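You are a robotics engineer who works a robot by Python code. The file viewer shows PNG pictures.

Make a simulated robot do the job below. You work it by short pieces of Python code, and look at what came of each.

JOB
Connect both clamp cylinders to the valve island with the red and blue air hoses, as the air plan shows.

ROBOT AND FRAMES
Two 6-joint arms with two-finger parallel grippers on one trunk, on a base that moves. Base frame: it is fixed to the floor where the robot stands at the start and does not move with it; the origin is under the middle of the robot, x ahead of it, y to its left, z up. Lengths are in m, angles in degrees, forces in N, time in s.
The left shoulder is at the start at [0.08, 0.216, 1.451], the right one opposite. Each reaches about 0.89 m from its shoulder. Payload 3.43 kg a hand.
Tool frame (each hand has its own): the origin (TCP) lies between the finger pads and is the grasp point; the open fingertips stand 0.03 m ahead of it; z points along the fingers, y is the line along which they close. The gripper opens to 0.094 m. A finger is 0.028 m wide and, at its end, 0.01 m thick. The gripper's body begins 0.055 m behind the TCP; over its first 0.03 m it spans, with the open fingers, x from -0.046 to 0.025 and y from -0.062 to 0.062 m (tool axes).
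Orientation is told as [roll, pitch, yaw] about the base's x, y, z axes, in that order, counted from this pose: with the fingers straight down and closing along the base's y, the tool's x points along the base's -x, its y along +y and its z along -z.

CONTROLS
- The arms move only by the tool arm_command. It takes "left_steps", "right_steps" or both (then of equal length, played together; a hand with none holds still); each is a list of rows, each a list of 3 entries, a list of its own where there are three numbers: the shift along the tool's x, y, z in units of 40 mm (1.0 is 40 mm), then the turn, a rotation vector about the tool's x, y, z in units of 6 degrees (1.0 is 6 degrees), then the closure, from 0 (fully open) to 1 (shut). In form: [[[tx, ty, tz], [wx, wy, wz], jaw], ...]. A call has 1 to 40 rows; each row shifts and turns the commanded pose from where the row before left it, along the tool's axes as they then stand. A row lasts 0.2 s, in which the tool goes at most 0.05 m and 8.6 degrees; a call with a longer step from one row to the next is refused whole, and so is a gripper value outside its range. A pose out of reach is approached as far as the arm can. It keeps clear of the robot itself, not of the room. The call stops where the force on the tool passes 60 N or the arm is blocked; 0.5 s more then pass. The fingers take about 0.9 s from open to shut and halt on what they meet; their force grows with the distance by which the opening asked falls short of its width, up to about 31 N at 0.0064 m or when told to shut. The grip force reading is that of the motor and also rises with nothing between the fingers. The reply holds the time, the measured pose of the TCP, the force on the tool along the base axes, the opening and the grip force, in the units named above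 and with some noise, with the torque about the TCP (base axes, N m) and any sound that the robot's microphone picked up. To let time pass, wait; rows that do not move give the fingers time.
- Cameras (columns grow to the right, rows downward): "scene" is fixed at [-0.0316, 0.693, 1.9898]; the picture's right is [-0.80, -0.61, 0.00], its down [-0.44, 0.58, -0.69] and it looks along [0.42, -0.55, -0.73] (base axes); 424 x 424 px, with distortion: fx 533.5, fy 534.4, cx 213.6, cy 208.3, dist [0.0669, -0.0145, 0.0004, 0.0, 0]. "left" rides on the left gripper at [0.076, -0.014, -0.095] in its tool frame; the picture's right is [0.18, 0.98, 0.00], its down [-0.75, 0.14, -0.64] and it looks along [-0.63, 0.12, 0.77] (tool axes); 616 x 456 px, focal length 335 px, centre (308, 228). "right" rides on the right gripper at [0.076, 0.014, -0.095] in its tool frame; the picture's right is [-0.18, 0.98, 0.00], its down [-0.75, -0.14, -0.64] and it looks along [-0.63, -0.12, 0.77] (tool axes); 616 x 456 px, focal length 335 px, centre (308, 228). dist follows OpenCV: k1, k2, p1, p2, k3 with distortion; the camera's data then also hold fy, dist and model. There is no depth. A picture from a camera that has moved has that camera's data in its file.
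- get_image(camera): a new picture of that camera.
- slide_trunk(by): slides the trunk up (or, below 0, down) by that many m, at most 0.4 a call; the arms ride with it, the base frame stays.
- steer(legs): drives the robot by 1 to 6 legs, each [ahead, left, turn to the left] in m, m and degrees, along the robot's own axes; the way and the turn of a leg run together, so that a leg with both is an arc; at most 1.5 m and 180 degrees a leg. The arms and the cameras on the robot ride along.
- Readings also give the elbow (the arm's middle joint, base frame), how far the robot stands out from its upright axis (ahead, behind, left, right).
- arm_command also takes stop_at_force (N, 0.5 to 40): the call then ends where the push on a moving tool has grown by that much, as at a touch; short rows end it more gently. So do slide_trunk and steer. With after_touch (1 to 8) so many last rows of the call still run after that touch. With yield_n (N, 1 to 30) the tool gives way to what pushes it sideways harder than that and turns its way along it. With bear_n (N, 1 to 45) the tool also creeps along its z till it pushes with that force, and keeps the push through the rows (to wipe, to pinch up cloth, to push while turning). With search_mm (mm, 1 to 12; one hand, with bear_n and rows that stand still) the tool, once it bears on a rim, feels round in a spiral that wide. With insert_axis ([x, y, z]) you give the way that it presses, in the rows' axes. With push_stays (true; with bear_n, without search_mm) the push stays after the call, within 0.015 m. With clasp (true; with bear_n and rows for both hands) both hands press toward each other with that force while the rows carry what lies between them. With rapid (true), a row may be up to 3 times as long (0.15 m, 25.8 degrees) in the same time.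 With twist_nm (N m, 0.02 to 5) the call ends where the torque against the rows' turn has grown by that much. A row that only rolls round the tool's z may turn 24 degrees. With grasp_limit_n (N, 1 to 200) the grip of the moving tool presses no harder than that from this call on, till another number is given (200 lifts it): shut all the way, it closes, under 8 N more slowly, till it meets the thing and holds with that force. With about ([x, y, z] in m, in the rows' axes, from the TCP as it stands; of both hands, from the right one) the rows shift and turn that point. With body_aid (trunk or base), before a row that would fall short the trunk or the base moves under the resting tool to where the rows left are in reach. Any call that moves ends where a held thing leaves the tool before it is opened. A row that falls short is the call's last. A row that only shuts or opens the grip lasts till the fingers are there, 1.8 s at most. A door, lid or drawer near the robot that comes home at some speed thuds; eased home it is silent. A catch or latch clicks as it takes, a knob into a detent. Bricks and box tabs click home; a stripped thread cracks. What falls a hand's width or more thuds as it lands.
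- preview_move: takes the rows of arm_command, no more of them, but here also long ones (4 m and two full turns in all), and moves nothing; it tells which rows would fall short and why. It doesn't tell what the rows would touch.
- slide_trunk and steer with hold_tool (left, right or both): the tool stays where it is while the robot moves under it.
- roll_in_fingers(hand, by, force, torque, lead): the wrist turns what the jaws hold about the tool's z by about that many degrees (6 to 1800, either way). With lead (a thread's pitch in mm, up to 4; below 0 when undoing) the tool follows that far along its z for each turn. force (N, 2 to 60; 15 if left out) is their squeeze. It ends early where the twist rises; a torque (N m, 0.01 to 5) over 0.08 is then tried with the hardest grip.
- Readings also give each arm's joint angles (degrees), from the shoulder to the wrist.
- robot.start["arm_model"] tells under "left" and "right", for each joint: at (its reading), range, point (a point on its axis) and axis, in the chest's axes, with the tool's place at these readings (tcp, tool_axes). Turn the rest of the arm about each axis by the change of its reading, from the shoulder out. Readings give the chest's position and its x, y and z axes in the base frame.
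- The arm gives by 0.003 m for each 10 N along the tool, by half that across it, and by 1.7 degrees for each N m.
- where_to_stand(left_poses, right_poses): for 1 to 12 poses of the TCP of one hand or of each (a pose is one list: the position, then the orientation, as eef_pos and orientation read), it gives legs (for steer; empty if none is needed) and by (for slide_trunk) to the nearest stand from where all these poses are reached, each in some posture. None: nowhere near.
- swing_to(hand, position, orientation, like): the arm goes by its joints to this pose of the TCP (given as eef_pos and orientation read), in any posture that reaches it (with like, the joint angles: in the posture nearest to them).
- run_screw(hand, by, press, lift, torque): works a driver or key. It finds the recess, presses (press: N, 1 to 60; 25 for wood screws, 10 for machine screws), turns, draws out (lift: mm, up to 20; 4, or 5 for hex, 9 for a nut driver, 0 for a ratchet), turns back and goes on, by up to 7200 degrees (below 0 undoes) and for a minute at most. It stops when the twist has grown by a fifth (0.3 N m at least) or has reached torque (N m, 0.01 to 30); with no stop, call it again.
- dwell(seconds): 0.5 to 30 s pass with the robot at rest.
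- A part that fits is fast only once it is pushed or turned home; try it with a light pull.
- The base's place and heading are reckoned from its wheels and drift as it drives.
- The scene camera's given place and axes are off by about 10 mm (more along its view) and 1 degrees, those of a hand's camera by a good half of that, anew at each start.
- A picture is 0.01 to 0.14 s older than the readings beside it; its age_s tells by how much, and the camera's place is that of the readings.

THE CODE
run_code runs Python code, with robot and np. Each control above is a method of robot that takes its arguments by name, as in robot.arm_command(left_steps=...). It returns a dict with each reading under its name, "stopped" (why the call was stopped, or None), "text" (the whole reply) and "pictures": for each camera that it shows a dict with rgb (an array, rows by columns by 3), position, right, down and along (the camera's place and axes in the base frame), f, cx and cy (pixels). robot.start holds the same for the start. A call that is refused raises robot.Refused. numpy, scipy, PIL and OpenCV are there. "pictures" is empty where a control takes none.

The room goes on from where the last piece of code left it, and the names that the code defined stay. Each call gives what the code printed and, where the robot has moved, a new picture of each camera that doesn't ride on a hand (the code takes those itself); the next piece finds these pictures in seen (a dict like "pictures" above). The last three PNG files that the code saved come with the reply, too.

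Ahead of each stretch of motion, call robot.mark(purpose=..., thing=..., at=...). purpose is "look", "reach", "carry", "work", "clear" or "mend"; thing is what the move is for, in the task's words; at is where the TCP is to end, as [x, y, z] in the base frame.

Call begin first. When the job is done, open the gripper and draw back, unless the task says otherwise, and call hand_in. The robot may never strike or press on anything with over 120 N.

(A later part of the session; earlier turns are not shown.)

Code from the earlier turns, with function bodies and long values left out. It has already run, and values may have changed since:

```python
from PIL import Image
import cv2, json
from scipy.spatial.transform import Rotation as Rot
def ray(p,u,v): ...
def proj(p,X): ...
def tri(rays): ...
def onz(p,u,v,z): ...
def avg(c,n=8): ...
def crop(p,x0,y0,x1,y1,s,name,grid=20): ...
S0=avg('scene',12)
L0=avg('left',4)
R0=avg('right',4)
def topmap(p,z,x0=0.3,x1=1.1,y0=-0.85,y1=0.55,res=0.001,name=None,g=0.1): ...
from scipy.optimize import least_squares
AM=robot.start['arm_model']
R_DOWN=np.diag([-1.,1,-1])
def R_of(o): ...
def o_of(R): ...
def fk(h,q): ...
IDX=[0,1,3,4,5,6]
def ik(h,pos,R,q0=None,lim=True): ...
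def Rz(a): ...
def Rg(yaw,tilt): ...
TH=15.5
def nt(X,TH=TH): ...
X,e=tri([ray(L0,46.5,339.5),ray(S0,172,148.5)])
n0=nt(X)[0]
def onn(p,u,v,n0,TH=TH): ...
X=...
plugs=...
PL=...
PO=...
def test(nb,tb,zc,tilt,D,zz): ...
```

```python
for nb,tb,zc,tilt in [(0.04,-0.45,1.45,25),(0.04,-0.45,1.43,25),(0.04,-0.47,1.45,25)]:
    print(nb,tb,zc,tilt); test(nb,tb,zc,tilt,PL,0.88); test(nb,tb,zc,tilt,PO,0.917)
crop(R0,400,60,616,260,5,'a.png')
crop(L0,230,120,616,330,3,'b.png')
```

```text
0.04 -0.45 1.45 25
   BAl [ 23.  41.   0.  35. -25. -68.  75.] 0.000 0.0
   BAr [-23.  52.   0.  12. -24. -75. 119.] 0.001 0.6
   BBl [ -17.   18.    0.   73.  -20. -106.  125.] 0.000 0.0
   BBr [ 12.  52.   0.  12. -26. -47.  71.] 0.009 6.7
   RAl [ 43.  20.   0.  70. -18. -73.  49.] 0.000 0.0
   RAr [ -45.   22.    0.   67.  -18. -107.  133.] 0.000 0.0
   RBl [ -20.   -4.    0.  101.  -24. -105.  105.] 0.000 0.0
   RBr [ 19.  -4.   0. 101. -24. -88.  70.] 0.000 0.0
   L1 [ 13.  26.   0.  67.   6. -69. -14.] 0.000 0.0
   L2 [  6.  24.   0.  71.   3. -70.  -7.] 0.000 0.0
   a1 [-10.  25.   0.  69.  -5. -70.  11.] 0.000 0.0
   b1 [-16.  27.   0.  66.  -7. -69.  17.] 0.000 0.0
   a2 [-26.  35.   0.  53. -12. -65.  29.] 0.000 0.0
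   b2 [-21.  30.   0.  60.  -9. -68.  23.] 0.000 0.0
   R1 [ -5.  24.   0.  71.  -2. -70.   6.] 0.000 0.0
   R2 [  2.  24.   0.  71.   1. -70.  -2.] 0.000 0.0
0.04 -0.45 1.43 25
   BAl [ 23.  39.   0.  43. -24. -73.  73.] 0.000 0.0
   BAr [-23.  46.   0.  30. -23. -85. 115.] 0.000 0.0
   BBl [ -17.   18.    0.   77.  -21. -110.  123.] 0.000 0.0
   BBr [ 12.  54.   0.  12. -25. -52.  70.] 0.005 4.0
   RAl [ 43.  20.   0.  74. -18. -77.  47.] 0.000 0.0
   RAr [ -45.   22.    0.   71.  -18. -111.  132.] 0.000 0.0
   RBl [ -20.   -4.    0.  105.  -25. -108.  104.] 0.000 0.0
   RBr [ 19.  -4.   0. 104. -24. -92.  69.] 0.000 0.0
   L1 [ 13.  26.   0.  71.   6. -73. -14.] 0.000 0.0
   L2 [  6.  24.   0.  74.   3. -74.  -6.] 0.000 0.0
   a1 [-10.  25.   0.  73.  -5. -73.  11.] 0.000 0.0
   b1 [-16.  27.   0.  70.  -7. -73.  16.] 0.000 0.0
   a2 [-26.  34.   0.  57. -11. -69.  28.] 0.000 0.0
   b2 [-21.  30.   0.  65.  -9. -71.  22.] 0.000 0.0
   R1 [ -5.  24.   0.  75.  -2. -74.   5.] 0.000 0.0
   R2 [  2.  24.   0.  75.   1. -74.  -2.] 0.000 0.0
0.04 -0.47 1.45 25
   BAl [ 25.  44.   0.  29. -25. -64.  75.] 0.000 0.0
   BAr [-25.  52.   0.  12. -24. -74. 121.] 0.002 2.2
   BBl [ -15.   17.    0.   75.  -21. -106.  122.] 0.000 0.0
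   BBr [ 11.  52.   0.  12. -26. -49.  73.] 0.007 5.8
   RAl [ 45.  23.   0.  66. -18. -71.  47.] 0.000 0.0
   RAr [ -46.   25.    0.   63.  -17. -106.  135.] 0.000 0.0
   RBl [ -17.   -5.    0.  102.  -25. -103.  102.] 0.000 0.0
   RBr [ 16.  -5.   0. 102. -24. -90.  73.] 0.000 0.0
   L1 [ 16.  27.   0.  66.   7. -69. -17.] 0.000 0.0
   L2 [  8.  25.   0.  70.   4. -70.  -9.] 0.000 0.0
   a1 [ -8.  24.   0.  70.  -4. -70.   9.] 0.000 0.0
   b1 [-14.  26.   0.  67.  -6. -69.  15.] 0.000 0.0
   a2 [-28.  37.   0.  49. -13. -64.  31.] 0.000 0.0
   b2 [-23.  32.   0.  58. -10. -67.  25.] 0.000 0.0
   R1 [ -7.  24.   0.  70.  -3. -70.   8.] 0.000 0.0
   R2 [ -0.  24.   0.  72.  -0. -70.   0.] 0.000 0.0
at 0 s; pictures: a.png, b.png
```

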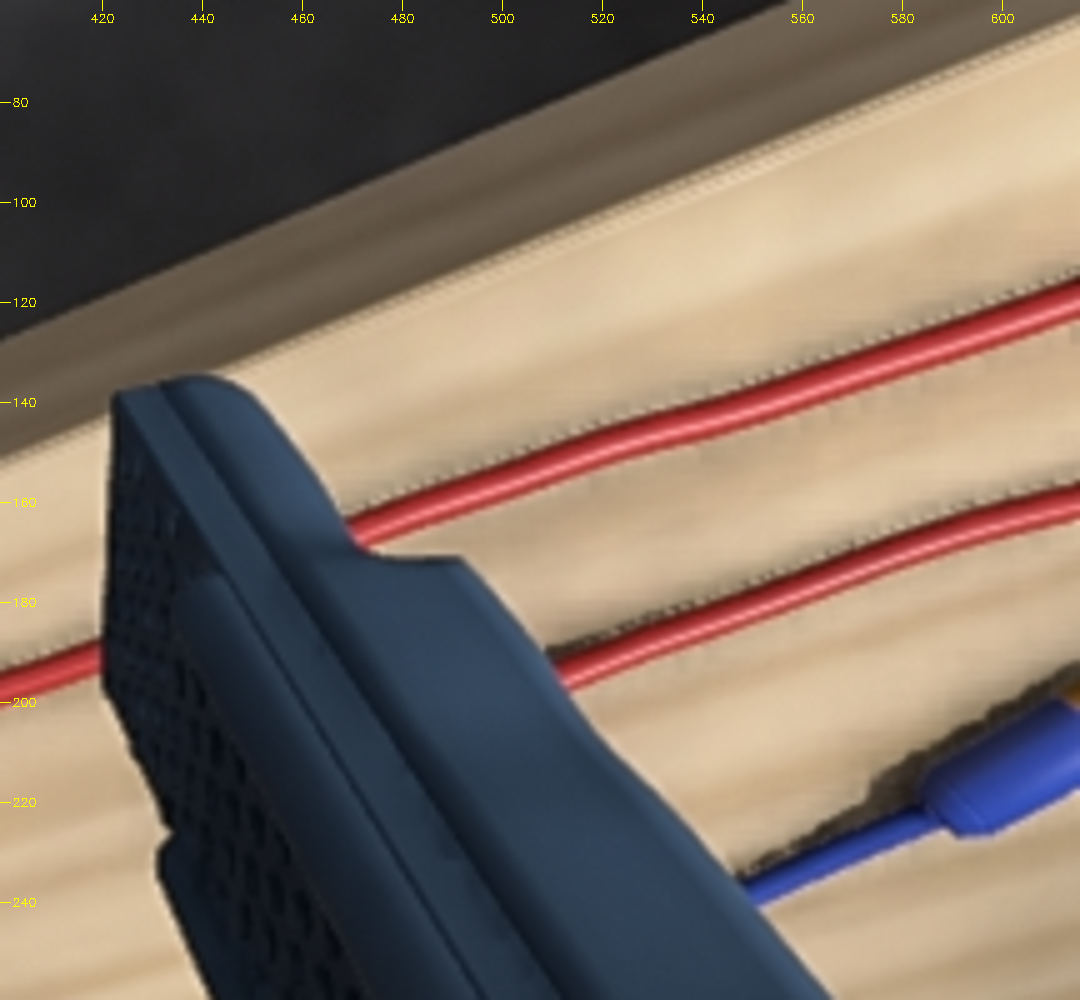

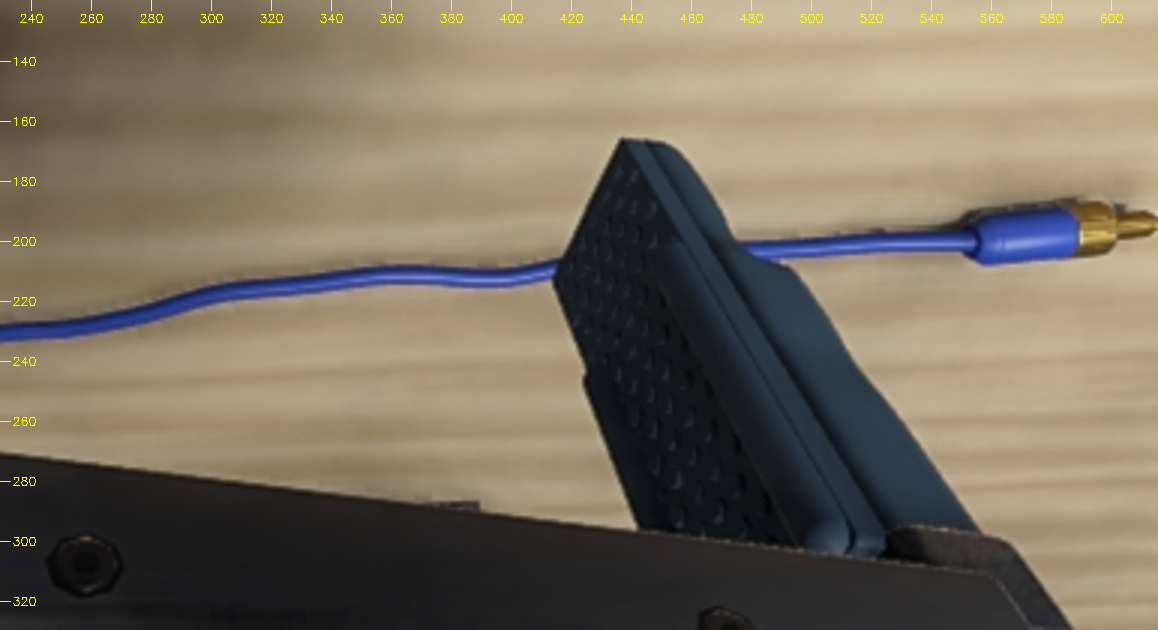

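```python
def aik(h,pos,R):
    # analytic margins: returns (reach fraction left [m], j6)
    m=AM[h]; pts=np.array(m['point']); sh=pts[1]
    L1=np.linalg.norm(pts[3]-pts[1]); L2=np.linalg.norm(pts[5]-pts[3]); L3=np.linalg.norm(np.array(m['tcp'])-pts[5])
    w=pos-L3*R[:,2]; d=w-sh; D=np.linalg.norm(d); slack=L1+L2-D
    if slack<=0: return slack,0
    u=d/D; a=(L1**2-L2**2+D*D)/(2*D); hh=np.sqrt(L1**2-a*a)
    dn=np.array([0,0,-1.]); dn-=u*(dn@u); dn/=np.linalg.norm(dn)
    el=sh+a*u+hh*dn; f=(w-el)/L2
    return slack,np.degrees(np.arccos(f@R[:,2]))
print(aik('left',np.array(AM['left']['tcp']),R_DOWN),aik('right',np.array(AM['right']['tcp']),R_DOWN))
def marg(nb,tb,hd,zc,tilt,keys):
    out=[]
    for k in keys:
        h,n,t,yaw=PL[k]
        for dz in (0,0.06):
            R=Rg(yaw-hd,tilt); pos=Rz(-hd)@np.array([n-nb,t-tb,0.88+dz-zc])-0.024*R[:,2]
            s,j=aik(h,pos,R); out.append(min(s/0.002,115-j))
    return min(out)
res=[]
for nb in [0.02,0.04,0.06]:
  for tb in np.arange(-0.52,-0.36,0.02):
    for hd in [-5,0,5,10,15]:
        ms=[]
        for H in ['BB','BA','RA','RB']:
            ms.append(max((marg(nb,tb,hd,zc,25,[H+'l',H+'r']),zc) for zc in np.arange(1.34,1.51,0.02)))
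        res.append((min(m[0] for m in ms),nb,round(tb,2),hd,[(round(m[0],1),round(m[1],2)) for m in ms]))
res.sort(key=lambda r:-r[0])
for r in res[:15]: print(r)
```

```text
(np.float64(0.11062490427661476), np.float64(100.1486248881594)) (np.float64(0.1952758340891853), np.float64(107.96036002445334))
(np.float64(8.374062074926329), 0.06, np.float64(-0.48), 10, [(np.float64(8.4), np.float64(1.46)), (np.float64(8.6), np.float64(1.4)), (np.float64(8.4), np.float64(1.5)), (np.float64(16.6), np.float64(1.5))])
(np.float64(7.138052140220618), 0.06, np.float64(-0.46), 10, [(np.float64(7.1), np.float64(1.46)), (np.float64(8.5), np.float64(1.4)), (np.float64(7.8), np.float64(1.5)), (np.float64(15.4), np.float64(1.5))])
(np.float64(6.776159701680328), 0.06, np.float64(-0.38), 15, [(np.float64(6.8), np.float64(1.44)), (np.float64(10.0), np.float64(1.42)), (np.float64(6.9), np.float64(1.5)), (np.float64(12.6), np.float64(1.5))])
(np.float64(6.490532641424565), 0.06, np.float64(-0.4), 15, [(np.float64(6.5), np.float64(1.44)), (np.float64(7.8), np.float64(1.42)), (np.float64(6.5), np.float64(1.5)), (np.float64(13.3), np.float64(1.5))])
(np.float64(6.322653436525314), 0.06, np.float64(-0.44), 15, [(np.float64(9.7), np.float64(1.46)), (np.float64(6.7), np.float64(1.4)), (np.float64(6.3), np.float64(1.5)), (np.float64(14.9), np.float64(1.5))])
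(np.float64(6.321761022225644), 0.06, np.float64(-0.42), 15, [(np.float64(7.9), np.float64(1.46)), (np.float64(7.0), np.float64(1.4)), (np.float64(6.3), np.float64(1.5)), (np.float64(14.0), np.float64(1.5))])
(np.float64(5.9963725971772845), 0.06, np.float64(-0.5), 10, [(np.float64(8.9), np.float64(1.46)), (np.float64(6.0), np.float64(1.38)), (np.float64(9.2), np.float64(1.5)), (np.float64(17.9), np.float64(1.5))])
(np.float64(5.659037729764037), 0.04, np.float64(-0.4), 15, [(np.float64(5.7), np.float64(1.42)), (np.float64(6.4), np.float64(1.38)), (np.float64(7.6), np.float64(1.5)), (np.float64(14.4), np.float64(1.5))])
(np.float64(5.580331723279596), 0.04, np.float64(-0.5), 10, [(np.float64(7.4), np.float64(1.44)), (np.float64(5.6), np.float64(1.36)), (np.float64(7.3), np.float64(1.48)), (np.float64(18.4), np.float64(1.5))])
(np.float64(5.570726217088207), 0.06, np.float64(-0.52), 10, [(np.float64(9.5), np.float64(1.46)), (np.float64(5.6), np.float64(1.38)), (np.float64(6.7), np.float64(1.48)), (np.float64(19.3), np.float64(1.5))])
(np.float64(5.469393356080573), 0.04, np.float64(-0.42), 15, [(np.float64(5.5), np.float64(1.42)), (np.float64(6.1), np.float64(1.38)), (np.float64(7.5), np.float64(1.5)), (np.float64(15.1), np.float64(1.5))])
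(np.float64(5.294689909505081), 0.04, np.float64(-0.48), 10, [(np.float64(6.1), np.float64(1.44)), (np.float64(5.3), np.float64(1.36)), (np.float64(9.9), np.float64(1.5)), (np.float64(17.2), np.float64(1.5))])
(np.float64(5.04437093282245), 0.06, np.float64(-0.44), 10, [(np.float64(5.0), np.float64(1.46)), (np.float64(10.4), np.float64(1.42)), (np.float64(7.5), np.float64(1.5)), (np.float64(14.2), np.float64(1.5))])
(np.float64(5.015101612360979), 0.06, np.float64(-0.52), 5, [(np.float64(5.0), np.float64(1.44)), (np.float64(9.4), np.float64(1.38)), (np.float64(8.8), np.float64(1.48)), (np.float64(19.4), np.float64(1.5))])
(np.float64(4.459079351987971), 0.04, np.float64(-0.38), 15, [(np.float64(4.5), np.float64(1.42)), (np.float64(6.8), np.float64(1.38)), (np.float64(7.9), np.float64(1.5)), (np.float64(13.9), np.float64(1.5))])
at 0 s; pictures: none, as the robot has not moved
```

```python
def aik(h,pos,R):
    m=AM[h]; pts=np.array(m['point']); sh=pts[1]
    L1=np.linalg.norm(pts[3]-pts[1]); L2=np.linalg.norm(pts[5]-pts[3]); L3=np.linalg.norm(np.array(m['tcp'])-pts[5])
    w=pos-L3*R[:,2]; d=w-sh; D=np.linalg.norm(d); slack=L1+L2-D
    if slack<=0: return slack,0
    u=d/D; a=(L1**2-L2**2+D*D)/(2*D); hh=np.sqrt(L1**2-a*a)
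    dn=np.array([0,0,-1.]); dn-=u*(dn@u); dn/=np.linalg.norm(dn)
    el=sh+a*u+hh*dn; f=(w-el)/L2
    up=np.array([0,0,1.]); up-=f*(up@f); up/=np.linalg.norm(up)
    de=np.radians(6.64); f=f*np.cos(de)+up*np.sin(de)
    return slack,np.degrees(np.arccos(f@R[:,2]))
res=[]
for tilt in [20,25]:
 res=[]
 for nb in [0.03,0.05]:
  for tb in np.arange(-0.52,-0.36,0.02):
    for hd in [0,5,10,15]:
        ms=[]
        for H in ['BB','BA','RA','RB']:
            ms.append(max((marg(nb,tb,hd,zc,tilt,[H+'l',H+'r']),zc) for zc in np.arange(1.34,1.51,0.02)))
        res.append((round(float(min(m[0] for m in ms)),1),nb,round(float(tb),2),hd,[(round(float(m[0]),1),round(float(m[1]),2)) for m in ms]))
 res.sort(key=lambda r:-r[0])
 print(tilt)
 for r in res[:8]: print(r)
```

```text
20
(2.8, 0.05, -0.48, 10, [(2.8, 1.46), (3.1, 1.4), (4.4, 1.5), (11.5, 1.5)])
(2.2, 0.05, -0.4, 15, [(2.2, 1.44), (3.3, 1.42), (2.8, 1.5), (8.8, 1.5)])
(1.8, 0.05, -0.42, 15, [(2.1, 1.44), (1.8, 1.4), (2.6, 1.5), (9.4, 1.5)])
(1.7, 0.05, -0.44, 15, [(3.9, 1.46), (1.7, 1.4), (2.6, 1.5), (10.2, 1.5)])
(1.2, 0.05, -0.5, 10, [(4.4, 1.46), (1.2, 1.38), (4.7, 1.5), (12.5, 1.5)])
(0.9, 0.03, -0.42, 15, [(1.1, 1.42), (0.9, 1.38), (3.7, 1.5), (10.4, 1.5)])
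(0.8, 0.05, -0.46, 10, [(0.8, 1.46), (3.6, 1.4), (3.9, 1.5), (10.5, 1.5)])
(0.4, 0.05, -0.52, 5, [(0.4, 1.44), (4.7, 1.38), (4.5, 1.48), (13.7, 1.5)])
25
(2.8, 0.05, -0.48, 10, [(3.1, 1.46), (3.8, 1.4), (2.8, 1.5), (10.9, 1.5)])
(2.2, 0.05, -0.46, 10, [(2.7, 1.46), (3.6, 1.4), (2.2, 1.5), (9.7, 1.5)])
(1.6, 0.05, -0.52, 10, [(4.2, 1.46), (1.6, 1.38), (2.0, 1.5), (13.5, 1.5)])
(1.2, 0.03, -0.42, 15, [(1.3, 1.44), (1.2, 1.38), (1.8, 1.5), (9.6, 1.5)])
(1.2, 0.05, -0.5, 10, [(3.6, 1.46), (1.2, 1.38), (3.6, 1.5), (12.1, 1.5)])
(1.2, 0.05, -0.38, 15, [(1.8, 1.44), (5.8, 1.42), (1.2, 1.5), (7.1, 1.5)])
(1.1, 0.03, -0.5, 10, [(2.3, 1.44), (1.1, 1.36), (1.9, 1.5), (12.7, 1.5)])
(1.0, 0.05, -0.44, 10, [(1.0, 1.46), (6.3, 1.42), (1.8, 1.5), (8.6, 1.5)])
at 0 s; pictures: none, as the robot has not moved
```

```python
def marg2(nb,tb,hd,zc,tilt,keys):
    out=[]
    for k in keys:
        if k in PL: h,n,t,yaw=PL[k]; zz=0.88; dzs=(0,0.05)
        else: h,n,t,yaw=PO[k]; zz=0.917; dzs=(0,)
        for dz in dzs:
            R=Rg(yaw-hd,tilt); pos=Rz(-hd)@np.array([n-nb,t-tb,zz+dz-zc])-0.024*R[:,2]
            s,j=aik(h,pos,R); out.append(min(s/0.002,115-j))
    return min(out)
for groups in ([['BBl','BBr','a1','R2']],[['BAl','BAr','L2','a2'],['RAl','RAr','L1','b2'],['RBl','RBr','b1','R1']]):
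 res=[]
 for nb in [0.0,0.02,0.04]:
  for tb in np.arange(-0.66,-0.2,0.02):
    for hd in [0,5,10,15,20]:
        ms=[max((marg2(nb,tb,hd,zc,25,g),zc) for zc in np.arange(1.37,1.50,0.02)) for g in groups]
        res.append((round(float(min(m[0] for m in ms)),1),nb,round(float(tb),2),hd,[(round(float(m[0]),1),round(float(m[1]),2)) for m in ms]))
 res.sort(key=lambda r:-r[0])
 for r in res[:14]: print(r)
 print()
topmap(S0,0.25,x0=-0.3,x1=0.6,y0=-0.7,y1=0.5,name='a.png');
```

```text
(13.1, 0.04, -0.66, 15, [(13.1, 1.45)])
(11.9, 0.04, -0.64, 15, [(11.9, 1.45)])
(11.3, 0.04, -0.66, 20, [(11.3, 1.43)])
(10.9, 0.04, -0.62, 15, [(10.9, 1.45)])
(10.7, 0.02, -0.66, 15, [(10.7, 1.43)])
(10.7, 0.02, -0.64, 15, [(10.7, 1.43)])
(10.6, 0.04, -0.64, 20, [(10.6, 1.43)])
(10.5, 0.04, -0.58, 20, [(10.5, 1.45)])
(10.4, 0.04, -0.56, 20, [(10.4, 1.45)])
(10.0, 0.04, -0.6, 20, [(10.0, 1.45)])
(9.9, 0.04, -0.6, 15, [(9.9, 1.45)])
(9.8, 0.04, -0.54, 20, [(9.8, 1.45)])
(9.7, 0.02, -0.62, 15, [(9.7, 1.43)])
(9.6, 0.04, -0.62, 20, [(9.6, 1.43)])

(8.5, 0.04, -0.5, 0, [(8.5, 1.37), (9.2, 1.49), (12.3, 1.49)])
(8.0, 0.02, -0.46, 0, [(8.0, 1.37), (8.7, 1.49), (10.0, 1.49)])
(7.7, 0.02, -0.44, 0, [(10.5, 1.37), (7.7, 1.49), (8.8, 1.49)])
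(7.7, 0.04, -0.48, 0, [(8.3, 1.37), (7.7, 1.49), (10.8, 1.49)])
(7.1, 0.02, -0.42, 0, [(10.1, 1.39), (7.1, 1.49), (7.7, 1.49)])
(6.7, 0.04, -0.46, 0, [(10.7, 1.39), (6.7, 1.49), (9.4, 1.49)])
(6.6, 0.02, -0.4, 0, [(12.8, 1.39), (6.6, 1.49), (6.8, 1.49)])
(6.5, 0.02, -0.46, 5, [(7.5, 1.37), (6.5, 1.49), (9.8, 1.49)])
(6.4, 0.04, -0.52, 5, [(6.5, 1.37), (6.4, 1.49), (13.6, 1.49)])
(6.3, 0.04, -0.5, 5, [(6.3, 1.39), (6.7, 1.49), (12.2, 1.49)])
(6.2, 0.02, -0.48, 5, [(6.2, 1.37), (7.4, 1.49), (11.5, 1.49)])
(5.9, 0.02, -0.38, 0, [(12.6, 1.39), (6.4, 1.49), (5.9, 1.49)])
(5.9, 0.04, -0.44, 0, [(10.5, 1.41), (5.9, 1.49), (8.1, 1.49)])
(5.7, 0.02, -0.44, 5, [(8.5, 1.39), (5.7, 1.49), (7.6, 1.49)])
at 0 s; pictures: a.png
```

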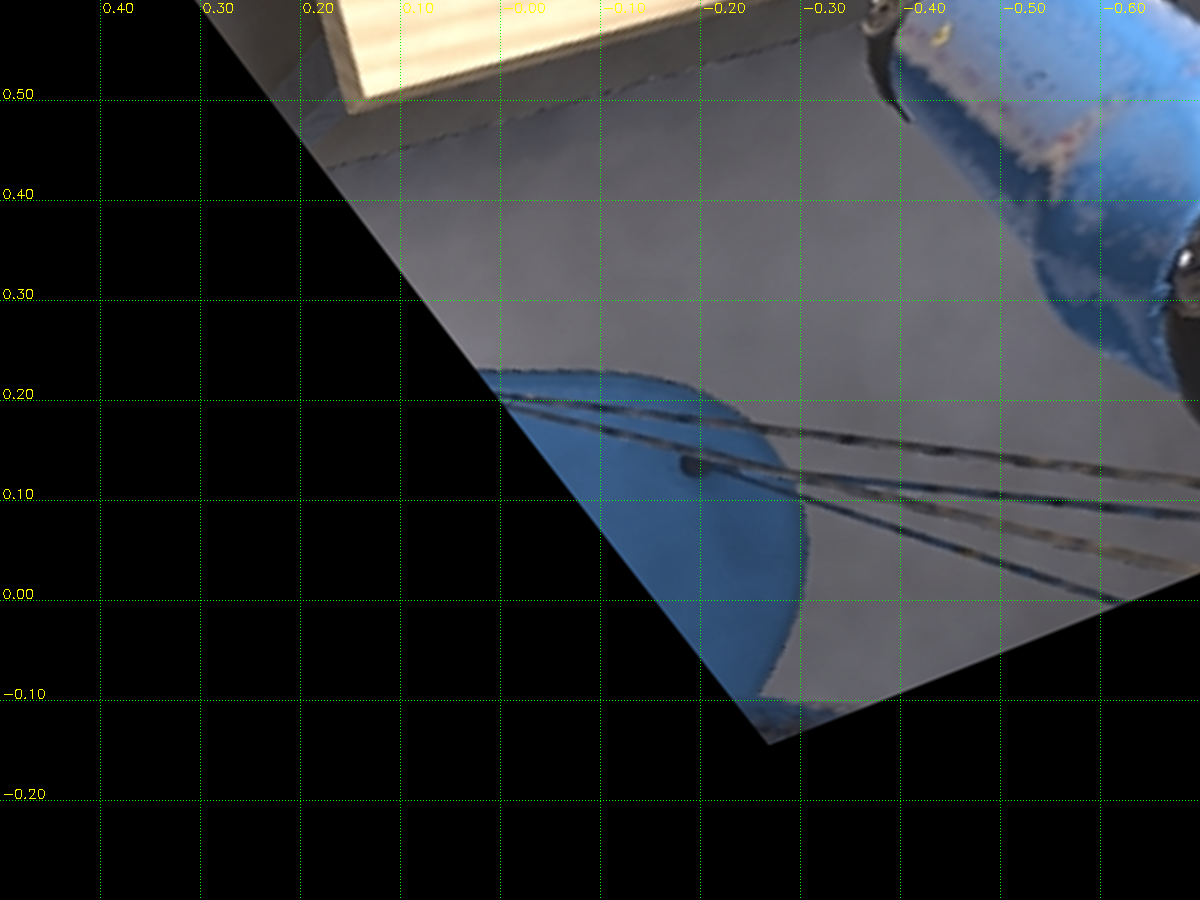

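```python
groups=[['BBl','BBr','a1','R2'],['BAl','BAr','L2','a2'],['RAl','RAr','L1','b2'],['RBl','RBr','b1','R1']]
for nb in [0.06,0.08,0.10]:
  res=[]
  for tb in np.arange(-0.62,-0.34,0.02):
    for hd in [0,3,6,9,12]:
        ms=[max((marg2(nb,tb,hd,zc,25,g),zc) for zc in np.arange(1.39,1.51,0.02)) for g in groups]
        res.append((round(float(min(m[0] for m in ms)),1),nb,round(float(tb),2),hd,[(round(float(m[0]),1),round(float(m[1]),2)) for m in ms]))
  res.sort(key=lambda r:-r[0])
  for r in res[:6]: print(r)
  print()
```

```text
(4.9, 0.06, -0.48, 9, [(4.9, 1.47), (6.1, 1.41), (6.0, 1.51), (13.8, 1.51)])
(4.4, 0.06, -0.46, 12, [(5.9, 1.47), (4.7, 1.41), (4.4, 1.51), (9.5, 1.49)])
(4.2, 0.06, -0.54, 6, [(4.2, 1.47), (4.5, 1.39), (5.1, 1.49), (18.1, 1.51)])
(4.1, 0.06, -0.5, 9, [(5.7, 1.47), (4.1, 1.41), (6.9, 1.51), (15.1, 1.51)])
(4.1, 0.06, -0.44, 12, [(4.5, 1.47), (4.8, 1.43), (4.1, 1.51), (8.4, 1.49)])
(4.0, 0.06, -0.52, 9, [(6.3, 1.47), (4.0, 1.39), (4.3, 1.49), (16.5, 1.51)])

(5.7, 0.08, -0.52, 6, [(5.7, 1.49), (6.9, 1.43), (7.7, 1.51), (16.4, 1.51)])
(5.6, 0.08, -0.56, 3, [(5.6, 1.47), (6.9, 1.39), (5.7, 1.49), (20.1, 1.51)])
(5.4, 0.08, -0.54, 6, [(6.5, 1.49), (7.0, 1.41), (5.4, 1.49), (18.0, 1.51)])
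(5.3, 0.08, -0.5, 9, [(7.5, 1.49), (7.0, 1.43), (5.3, 1.51), (14.7, 1.51)])
(4.9, 0.08, -0.58, 3, [(6.6, 1.47), (5.9, 1.39), (4.9, 1.47), (19.4, 1.51)])
(4.6, 0.08, -0.54, 3, [(4.6, 1.47), (9.0, 1.41), (6.9, 1.49), (18.4, 1.51)])

(7.5, 0.1, -0.54, 6, [(8.2, 1.51), (7.5, 1.43), (7.6, 1.51), (18.2, 1.51)])
(7.0, 0.1, -0.56, 3, [(7.9, 1.49), (8.5, 1.43), (7.0, 1.49), (20.5, 1.51)])
(6.9, 0.1, -0.54, 3, [(6.9, 1.49), (9.3, 1.43), (9.0, 1.51), (18.6, 1.51)])
(6.3, 0.1, -0.56, 0, [(6.3, 1.49), (8.4, 1.41), (7.0, 1.49), (21.0, 1.51)])
(6.1, 0.1, -0.52, 6, [(7.4, 1.51), (9.0, 1.45), (6.1, 1.51), (16.4, 1.51)])
(5.9, 0.1, -0.58, 0, [(6.3, 1.49), (7.4, 1.39), (5.9, 1.47), (19.1, 1.51)])
at 0 s; pictures: none, as the robot has not moved
```

```python
d=Rz(TH)@np.array([0.085,-0.53,0]); turn=21.5
al=Rz(-turn/2)@d/(np.sin(np.radians(turn/2))/np.radians(turn/2))
print(al)
robot.mark(purpose='reach',thing='blue air hose',at=list(d+Rz(turn)@np.array([0.562,0.026,0.9985])))
r=robot.steer(legs=[[float(al[0]),float(al[1]),turn]])
print(r['text']); last=r
S1=avg('scene',8); L1=avg('left',4); R1=avg('right',4)
def big(p,name,s=2): 
    h,w=p['rgb'].shape[:2]; crop(p,0,0,w,h,s,name,grid=50)
big(S1,'a.png',3);big(L1,'b.png');big(R1,'c.png')
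```

```text
[ 0.1294 -0.5242  0.    ]
time: 3.3
left_eef_pos: [0.7298, -0.25, 1.0006]
left_orientation: [-0.1, 0.0, 21.3]
left_ft_force: [-0.5, -0.2, 0.0]
left_ft_torque: [-0.04, 0.0, -0.02]
left_width: 0.0941
left_finger_force: 0.0
left_joint angles: [-21.5, 28.1, 0.0, 78.7, 0.0, -106.8, 21.5]
left_elbow: [0.4181, -0.2494, 1.1492]
right_eef_pos: [0.7896, -0.676, 1.0005]
right_orientation: [-0.1, 0.0, 21.3]
right_ft_force: [-0.3, 0.1, 0.2]
right_ft_torque: [0.01, 0.04, 0.01]
right_width: 0.0939
right_finger_force: 0.0
right_joint angles: [25.0, 13.1, 0.0, 101.5, 0.0, -114.6, -25.0]
right_elbow: [0.4893, -0.6585, 1.1085]
trunk travel left (down, up): [-0.783, 0.057]
robot x, y, heading: [0.2164, -0.4785, 21.5]
stands out: [0.611, 0.35, 0.356, 0.455]
chest position: [0.215, -0.4783, 1.4503]
chest axes: [[0.931, 0.3649, 0.0003], [-0.3649, 0.931, -0.0013], [-0.0007, 0.0011, 1.0]]
at 3 s; pictures: scene, a.png, b.png, c.png
```

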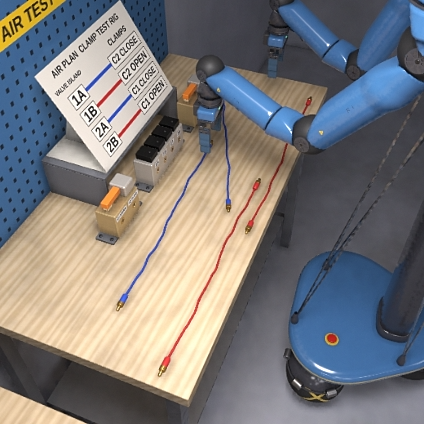

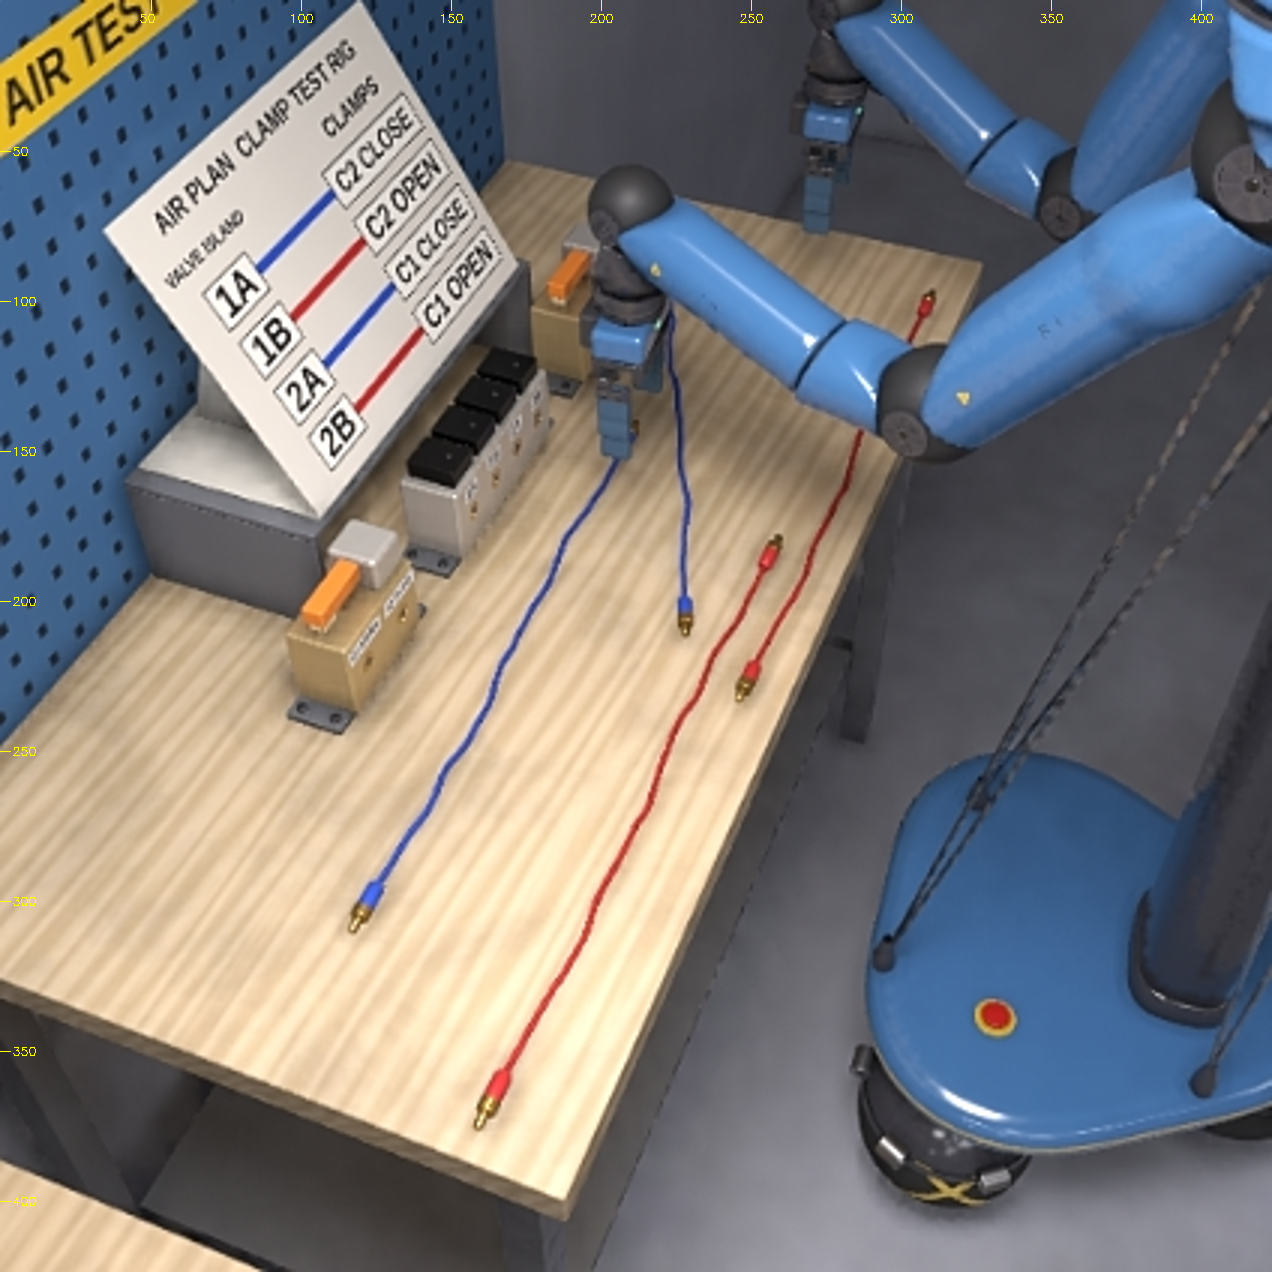

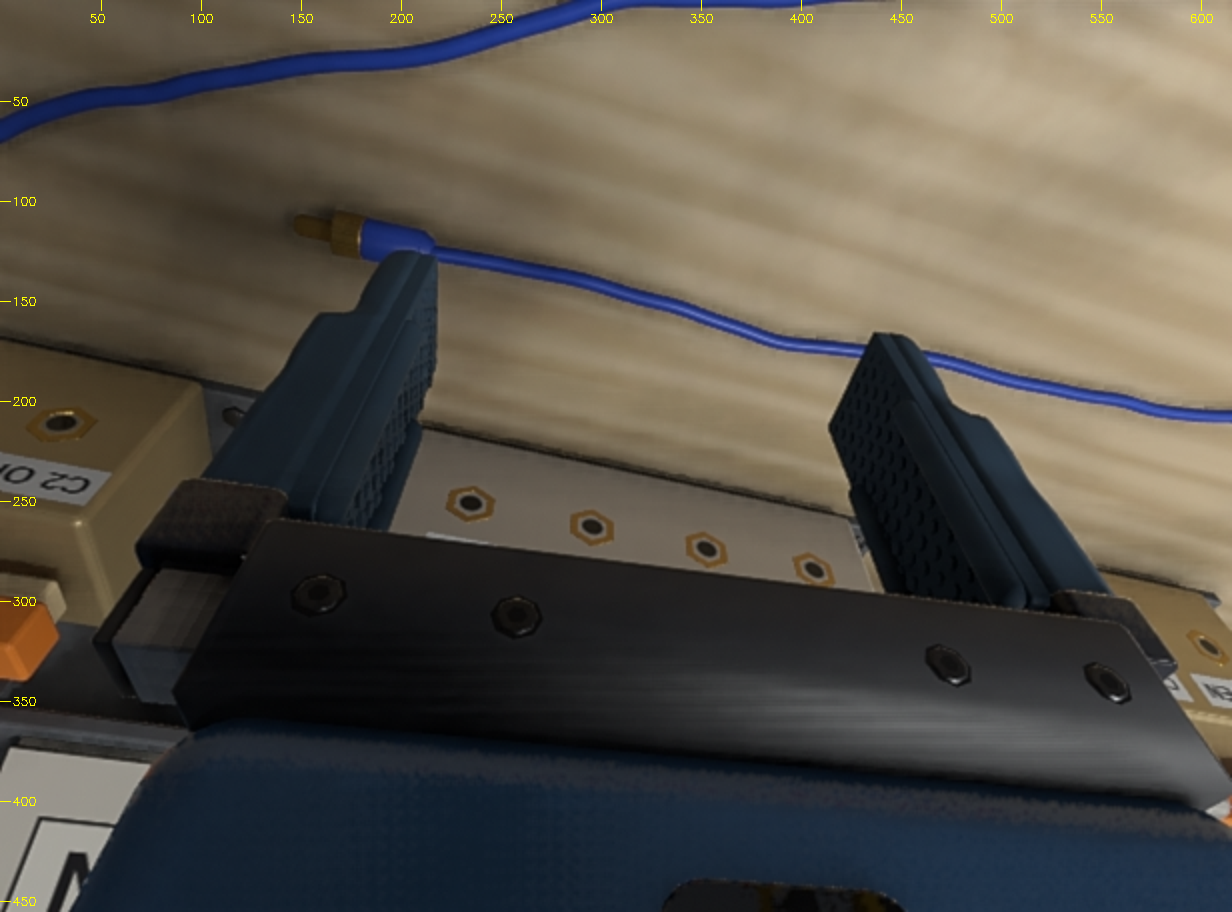

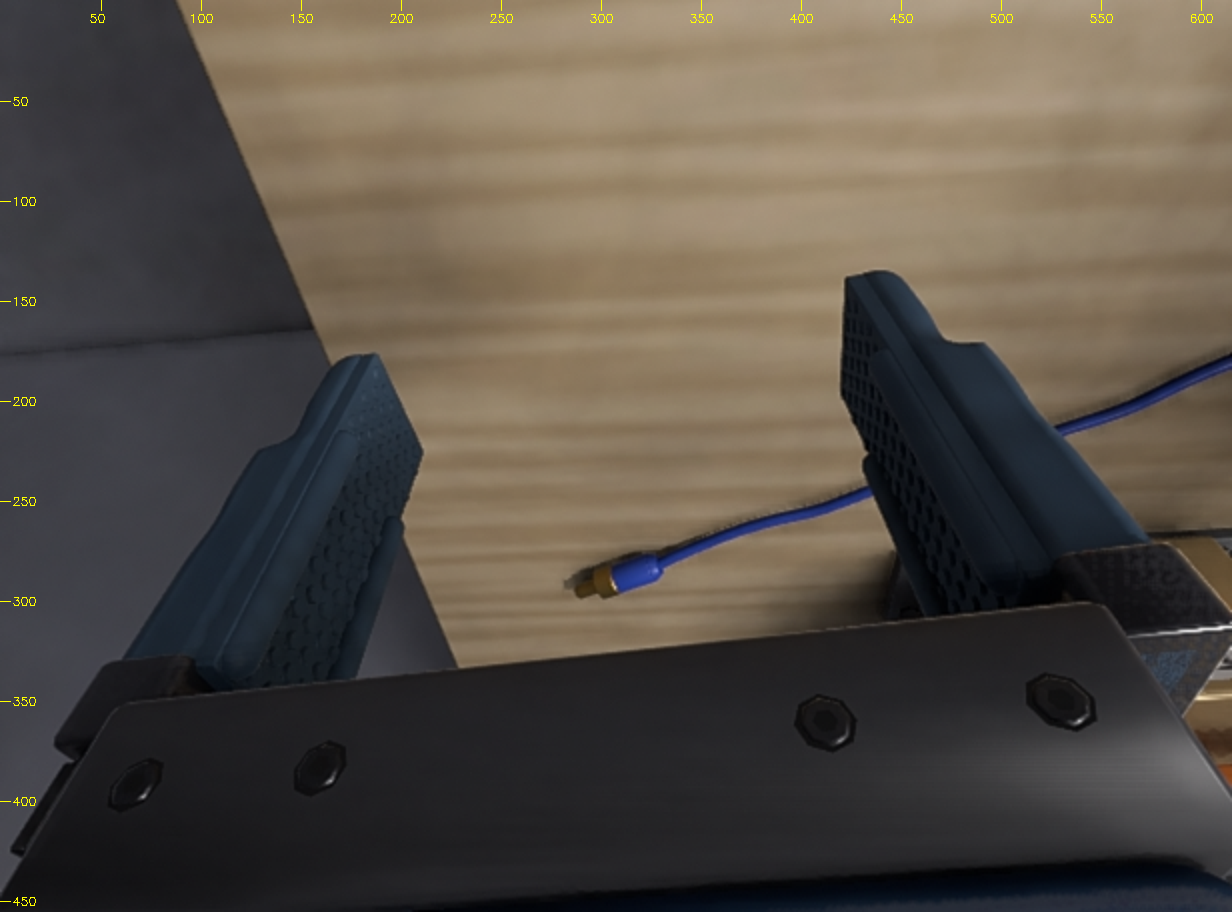

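```python
def tool_of(r,h): return np.array(r[h+'_eef_pos']),R_of(r[h+'_orientation'])
for p,r_,h in [(L0,robot.start,'left'),(R0,robot.start,'right'),(L1,last,'left'),(R1,last,'right')]:
    t,R=tool_of(r_,h)
    print(h,R.T@(p['position']-t),R.T@p['right'],R.T@p['down'],R.T@p['along'])
    print(proj(p,[t+R@np.array([sx*0.014,sy*0.047,0.03]) for sy in(-1,1) for sx in(1,-1)]).round(1))
def multi(items,name,cols=3):
    ims=[crop(p,int(u-w),int(v-w),int(u+w),int(v+w),s,None,grid=10) for p,u,v,w,s in items]
    H=max(i.shape[0] for i in ims);W=max(i.shape[1] for i in ims)
    rows=(len(ims)+cols-1)//cols; A=np.zeros((rows*(H+4),cols*(W+4),3),np.uint8)
    for k,i in enumerate(ims):
        r,c=divmod(k,cols); A[r*(H+4):r*(H+4)+i.shape[0],c*(W+4):c*(W+4)+i.shape[1]]=i
    Image.fromarray(A).save(name)
def bright(p,g=0.6):
    q=dict(p); q['rgb']=(255*(p['rgb']/255.)**g).astype(np.uint8); return q
multi([(bright(L1),210,160,45,5),(bright(L1),430,190,45,5),(bright(L1),180,115,45,5),(bright(R1),195,205,45,5),(bright(R1),425,170,45,5),(bright(R1),305,285,45,5)],'a.png')
multi([(S1,228,205,15,12),(S1,257,184,15,12),(S1,249,226,15,12),(S1,309,101,15,12),(S1,121,302,15,12),(S1,163,366,15,12),(S0,224,82,15,12),(S0,210,144,15,12),(S1,168,154,22,8)],'b.png')
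```

```text
left [ 0.0765 -0.0136 -0.0969] [0.1834 0.9831 0.0009] [-0.7538  0.1412 -0.6417] [-0.631   0.1171  0.767 ]
[[196.7 129.6]
 [198.4 188.1]
 [420.3 168. ]
 [397.4 218.3]]
right [ 0.0769  0.016  -0.0967] [-0.1846  0.9828  0.0009] [-0.754  -0.141  -0.6416] [-0.6304 -0.119   0.7671]
[[191.5 170. ]
 [214.8 220. ]
 [414.  131.8]
 [413.1 189.9]]
left [ 0.076  -0.0132 -0.0941] [ 0.186   0.9826 -0.0005] [-0.7532  0.1423 -0.6422] [-0.631   0.1199  0.7665]
[[192.8 130.9]
 [194.8 190.2]
 [420.6 170.3]
 [397.2 221.1]]
right [ 0.0742  0.0136 -0.0947] [-0.1825  0.9832 -0.0022] [-0.7536 -0.1414 -0.6419] [-0.6314 -0.1155  0.7668]
[[191.6 165.7]
 [215.4 217.3]
 [420.3 126.2]
 [418.5 186.4]]
at 3 s; pictures: a.png, b.png
```

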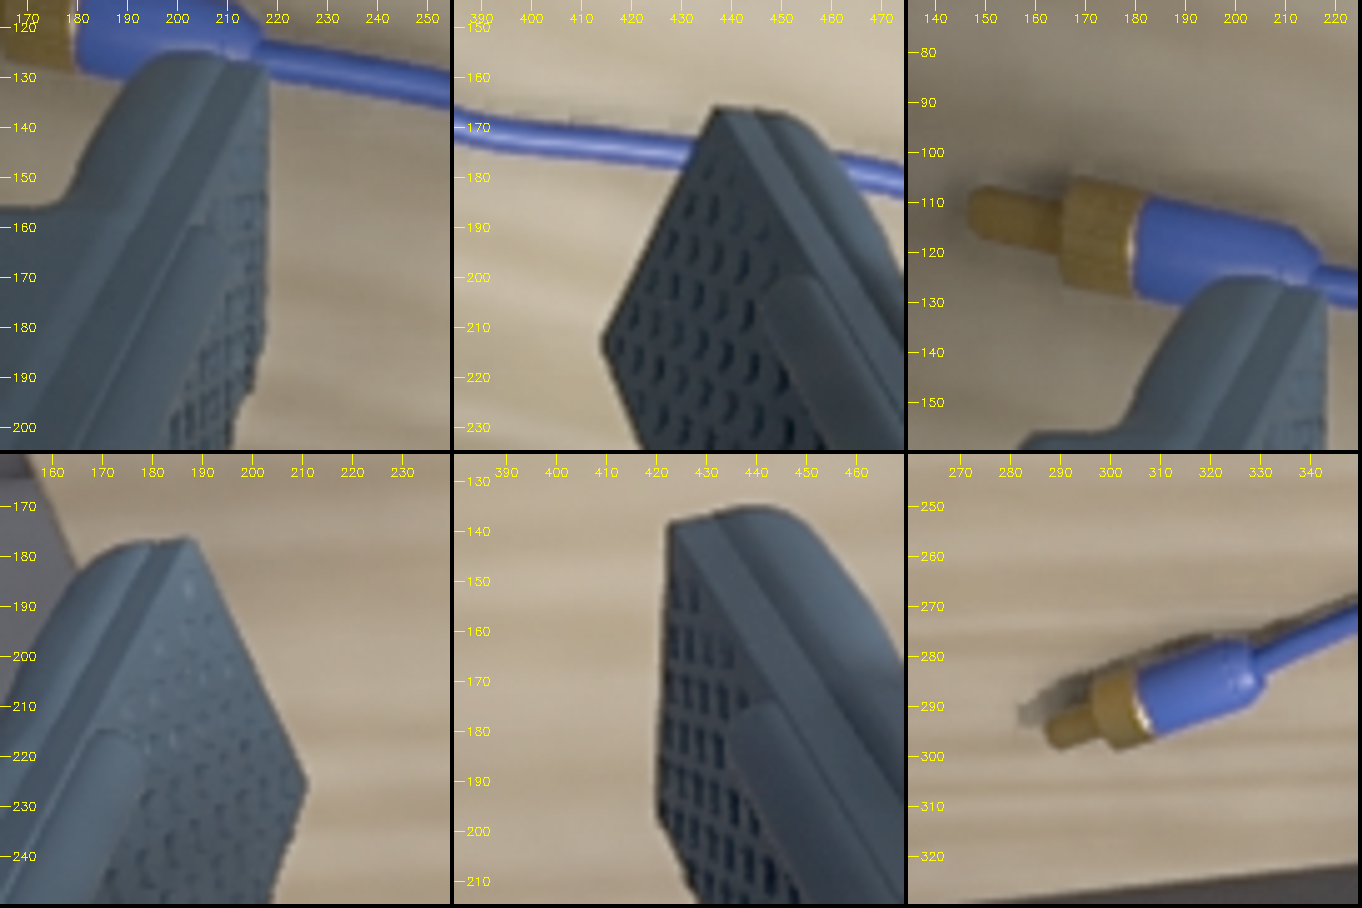

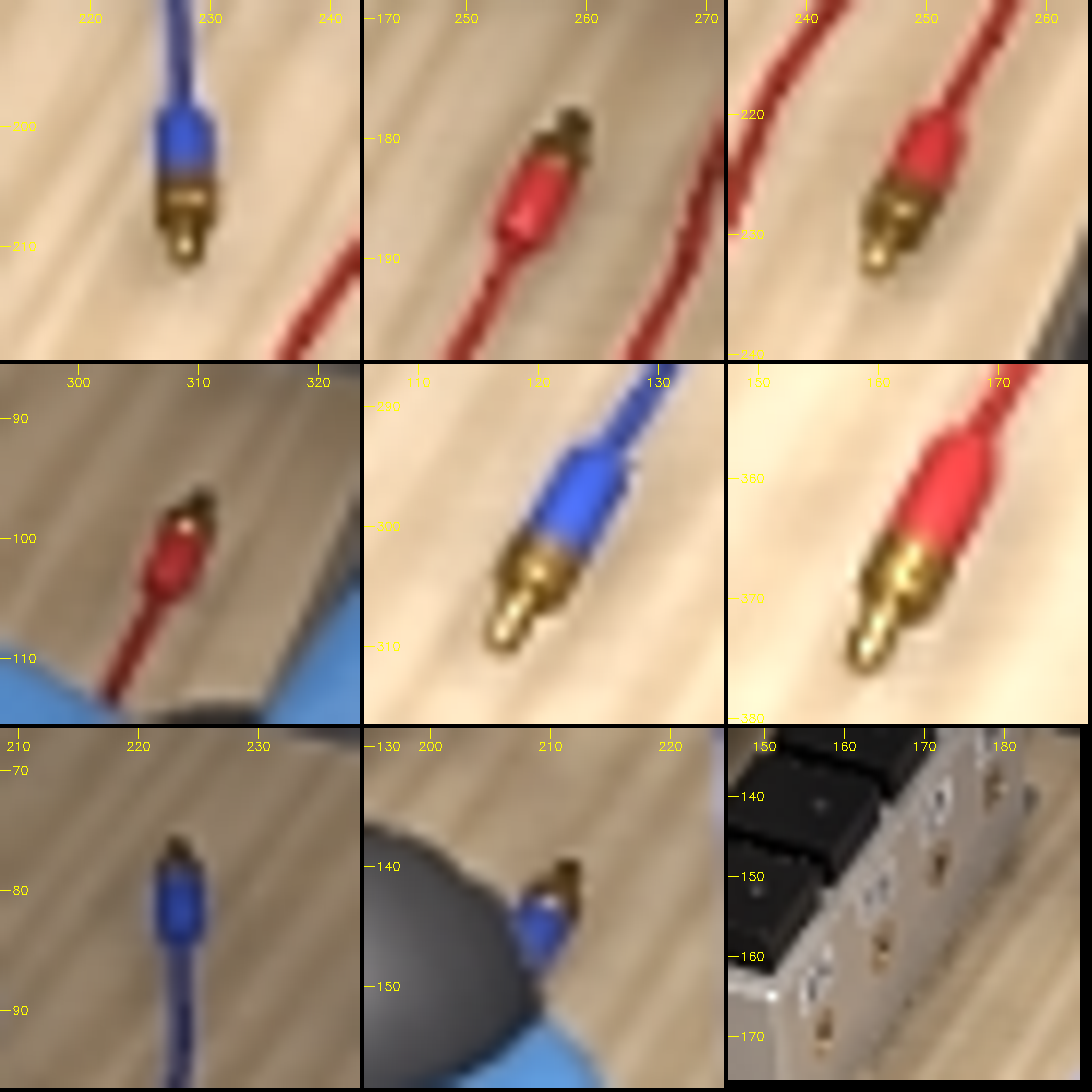

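```python
for h in ['left','right']:
    A=[];T=[];C=[]
    for i in range(12):
        r=robot.get_image(camera=h); p=r['pictures'][h]
        if i==0: print([k for k in r.keys()])
        if h+'_eef_pos' in r:
            t,R=tool_of(r,h); A.append(np.r_[R.T@(p['position']-t),R.T@p['right'],R.T@p['down'],R.T@p['along']]); T.append(np.r_[t,r[h+'_orientation']])
        C.append(np.r_[p['position'],p['along']])
    if A:
        print(np.mean(A,0),np.std(A,0)); print(np.mean(T,0),np.std(T,0))
    print(np.mean(C,0),np.std(C,0))
```

```text
['stopped', 'text', 'taken', 'pictures']
[ 0.6637 -0.2898  1.0947  0.5448  0.3397 -0.7667] [0. 0. 0. 0. 0. 0.]
['stopped', 'text', 'taken', 'pictures']
[ 0.7155 -0.6901  1.0952  0.6307  0.1205 -0.7666] [0. 0. 0. 0. 0. 0.]
at 3 s; pictures: none, as the robot has not moved
```

```python
def ortho(M):
    U,_,V=np.linalg.svd(M); return U@V
NOM={'left':(np.array([0.0762,-0.0141,-0.0952]),ortho(np.array([[0.1832,0.9831,0.0008],[-0.7540,0.1402,-0.6418],[-0.6308,0.1181,0.7669]]).T)),
     'right':(np.array([0.0762,0.0141,-0.0952]),ortho(np.array([[-0.1832,0.9831,-0.0008],[-0.7540,-0.1402,-0.6418],[-0.6308,-0.1181,0.7669]]).T))}
def camR(p): return ortho(np.array([p['right'],p['down'],p['along']]).T)
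def tool_from(p,h):
    R=camR(p)@NOM[h][1].T; return p['position']-R@NOM[h][0],R
CAL={'left':np.zeros(6),'right':np.zeros(6),'scene':np.zeros(6)}
def fix(p,c,cal=None,drift=None):
    cal=CAL[c] if cal is None else cal
    Rc=camR(p); pos=p['position']+Rc@cal[:3]; Rc=Rc@Rot.from_rotvec(cal[3:]).as_matrix()
    if drift is not None:
        Rd=Rz(np.degrees(drift[2])); pos=Rd@(pos-[0.6,-0.2,0])+[0.6+drift[0],-0.2+drift[1],0]; Rc=Rd@Rc
    q=dict(p); q['position']=pos; q['right'],q['down'],q['along']=Rc.T; return q
def hole(p,u,v,w=8):
    x0,y0=int(u-w),int(v-w); g=p['rgb'][y0:y0+2*w+1,x0:x0+2*w+1].astype(float).mean(2)
    gs=cv2.GaussianBlur(g,(0,0),1.0); c=gs[w-2:w+3,w-2:w+3].min(); th=(c+np.percentile(g,70))/2
    n,lab=cv2.connectedComponents((g<th).astype(np.uint8),connectivity=4)
    m=lab==lab[w,w]; m2=cv2.dilate(m.astype(np.uint8),np.ones((3,3)))>0
    wt=np.clip((np.percentile(g,70)-g)/(np.percentile(g,70)-c),0,1)*m2
    Y,X=np.mgrid[:g.shape[0],:g.shape[1]]
    return (round(float((wt*X).sum()/wt.sum()+x0),2),round(float((wt*Y).sum()/wt.sum()+y0),2)),int(m.sum())
for g in [(235,251),(296,263),(353,274),(407,284),(30,211),(604,323)]: print(hole(L1,*g,w=11))
print(hole(L0,46,339))
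for p,h in[(L0,'left'),(R0,'right'),(L1,'left'),(R1,'right')]:
    t,R=tool_from(p,h); print(t,o_of(R))
multi([(bright(L1),262,257,45,5),(bright(L1),380,279,45,5),(bright(L1),45,211,45,5),(bright(L1),570,323,45,5),(bright(L0),570,200,45,5),(bright(R0),60,325,45,5)],'a.png')
```

```text
((234.95, 251.14), 63)
((295.75, 262.92), 58)
((352.91, 274.03), 54)
((406.76, 284.47), 51)
((30.37, 211.11), 85)
((604.24, 322.97), 34)
((46.3, 340.18), 43)
[0.5621 0.0263 1.0002] [ 0.0542 -0.0036  0.009 ]
[ 0.4635 -0.3926  1.0001] [-0.0512  0.0249  0.023 ]
[ 0.7295 -0.2489  0.9995] [-0.0574 -0.028  21.4612]
[ 0.7916 -0.6755  1.    ] [ 0.0179 -0.0299 21.3425]
at 3 s; pictures: a.png
```

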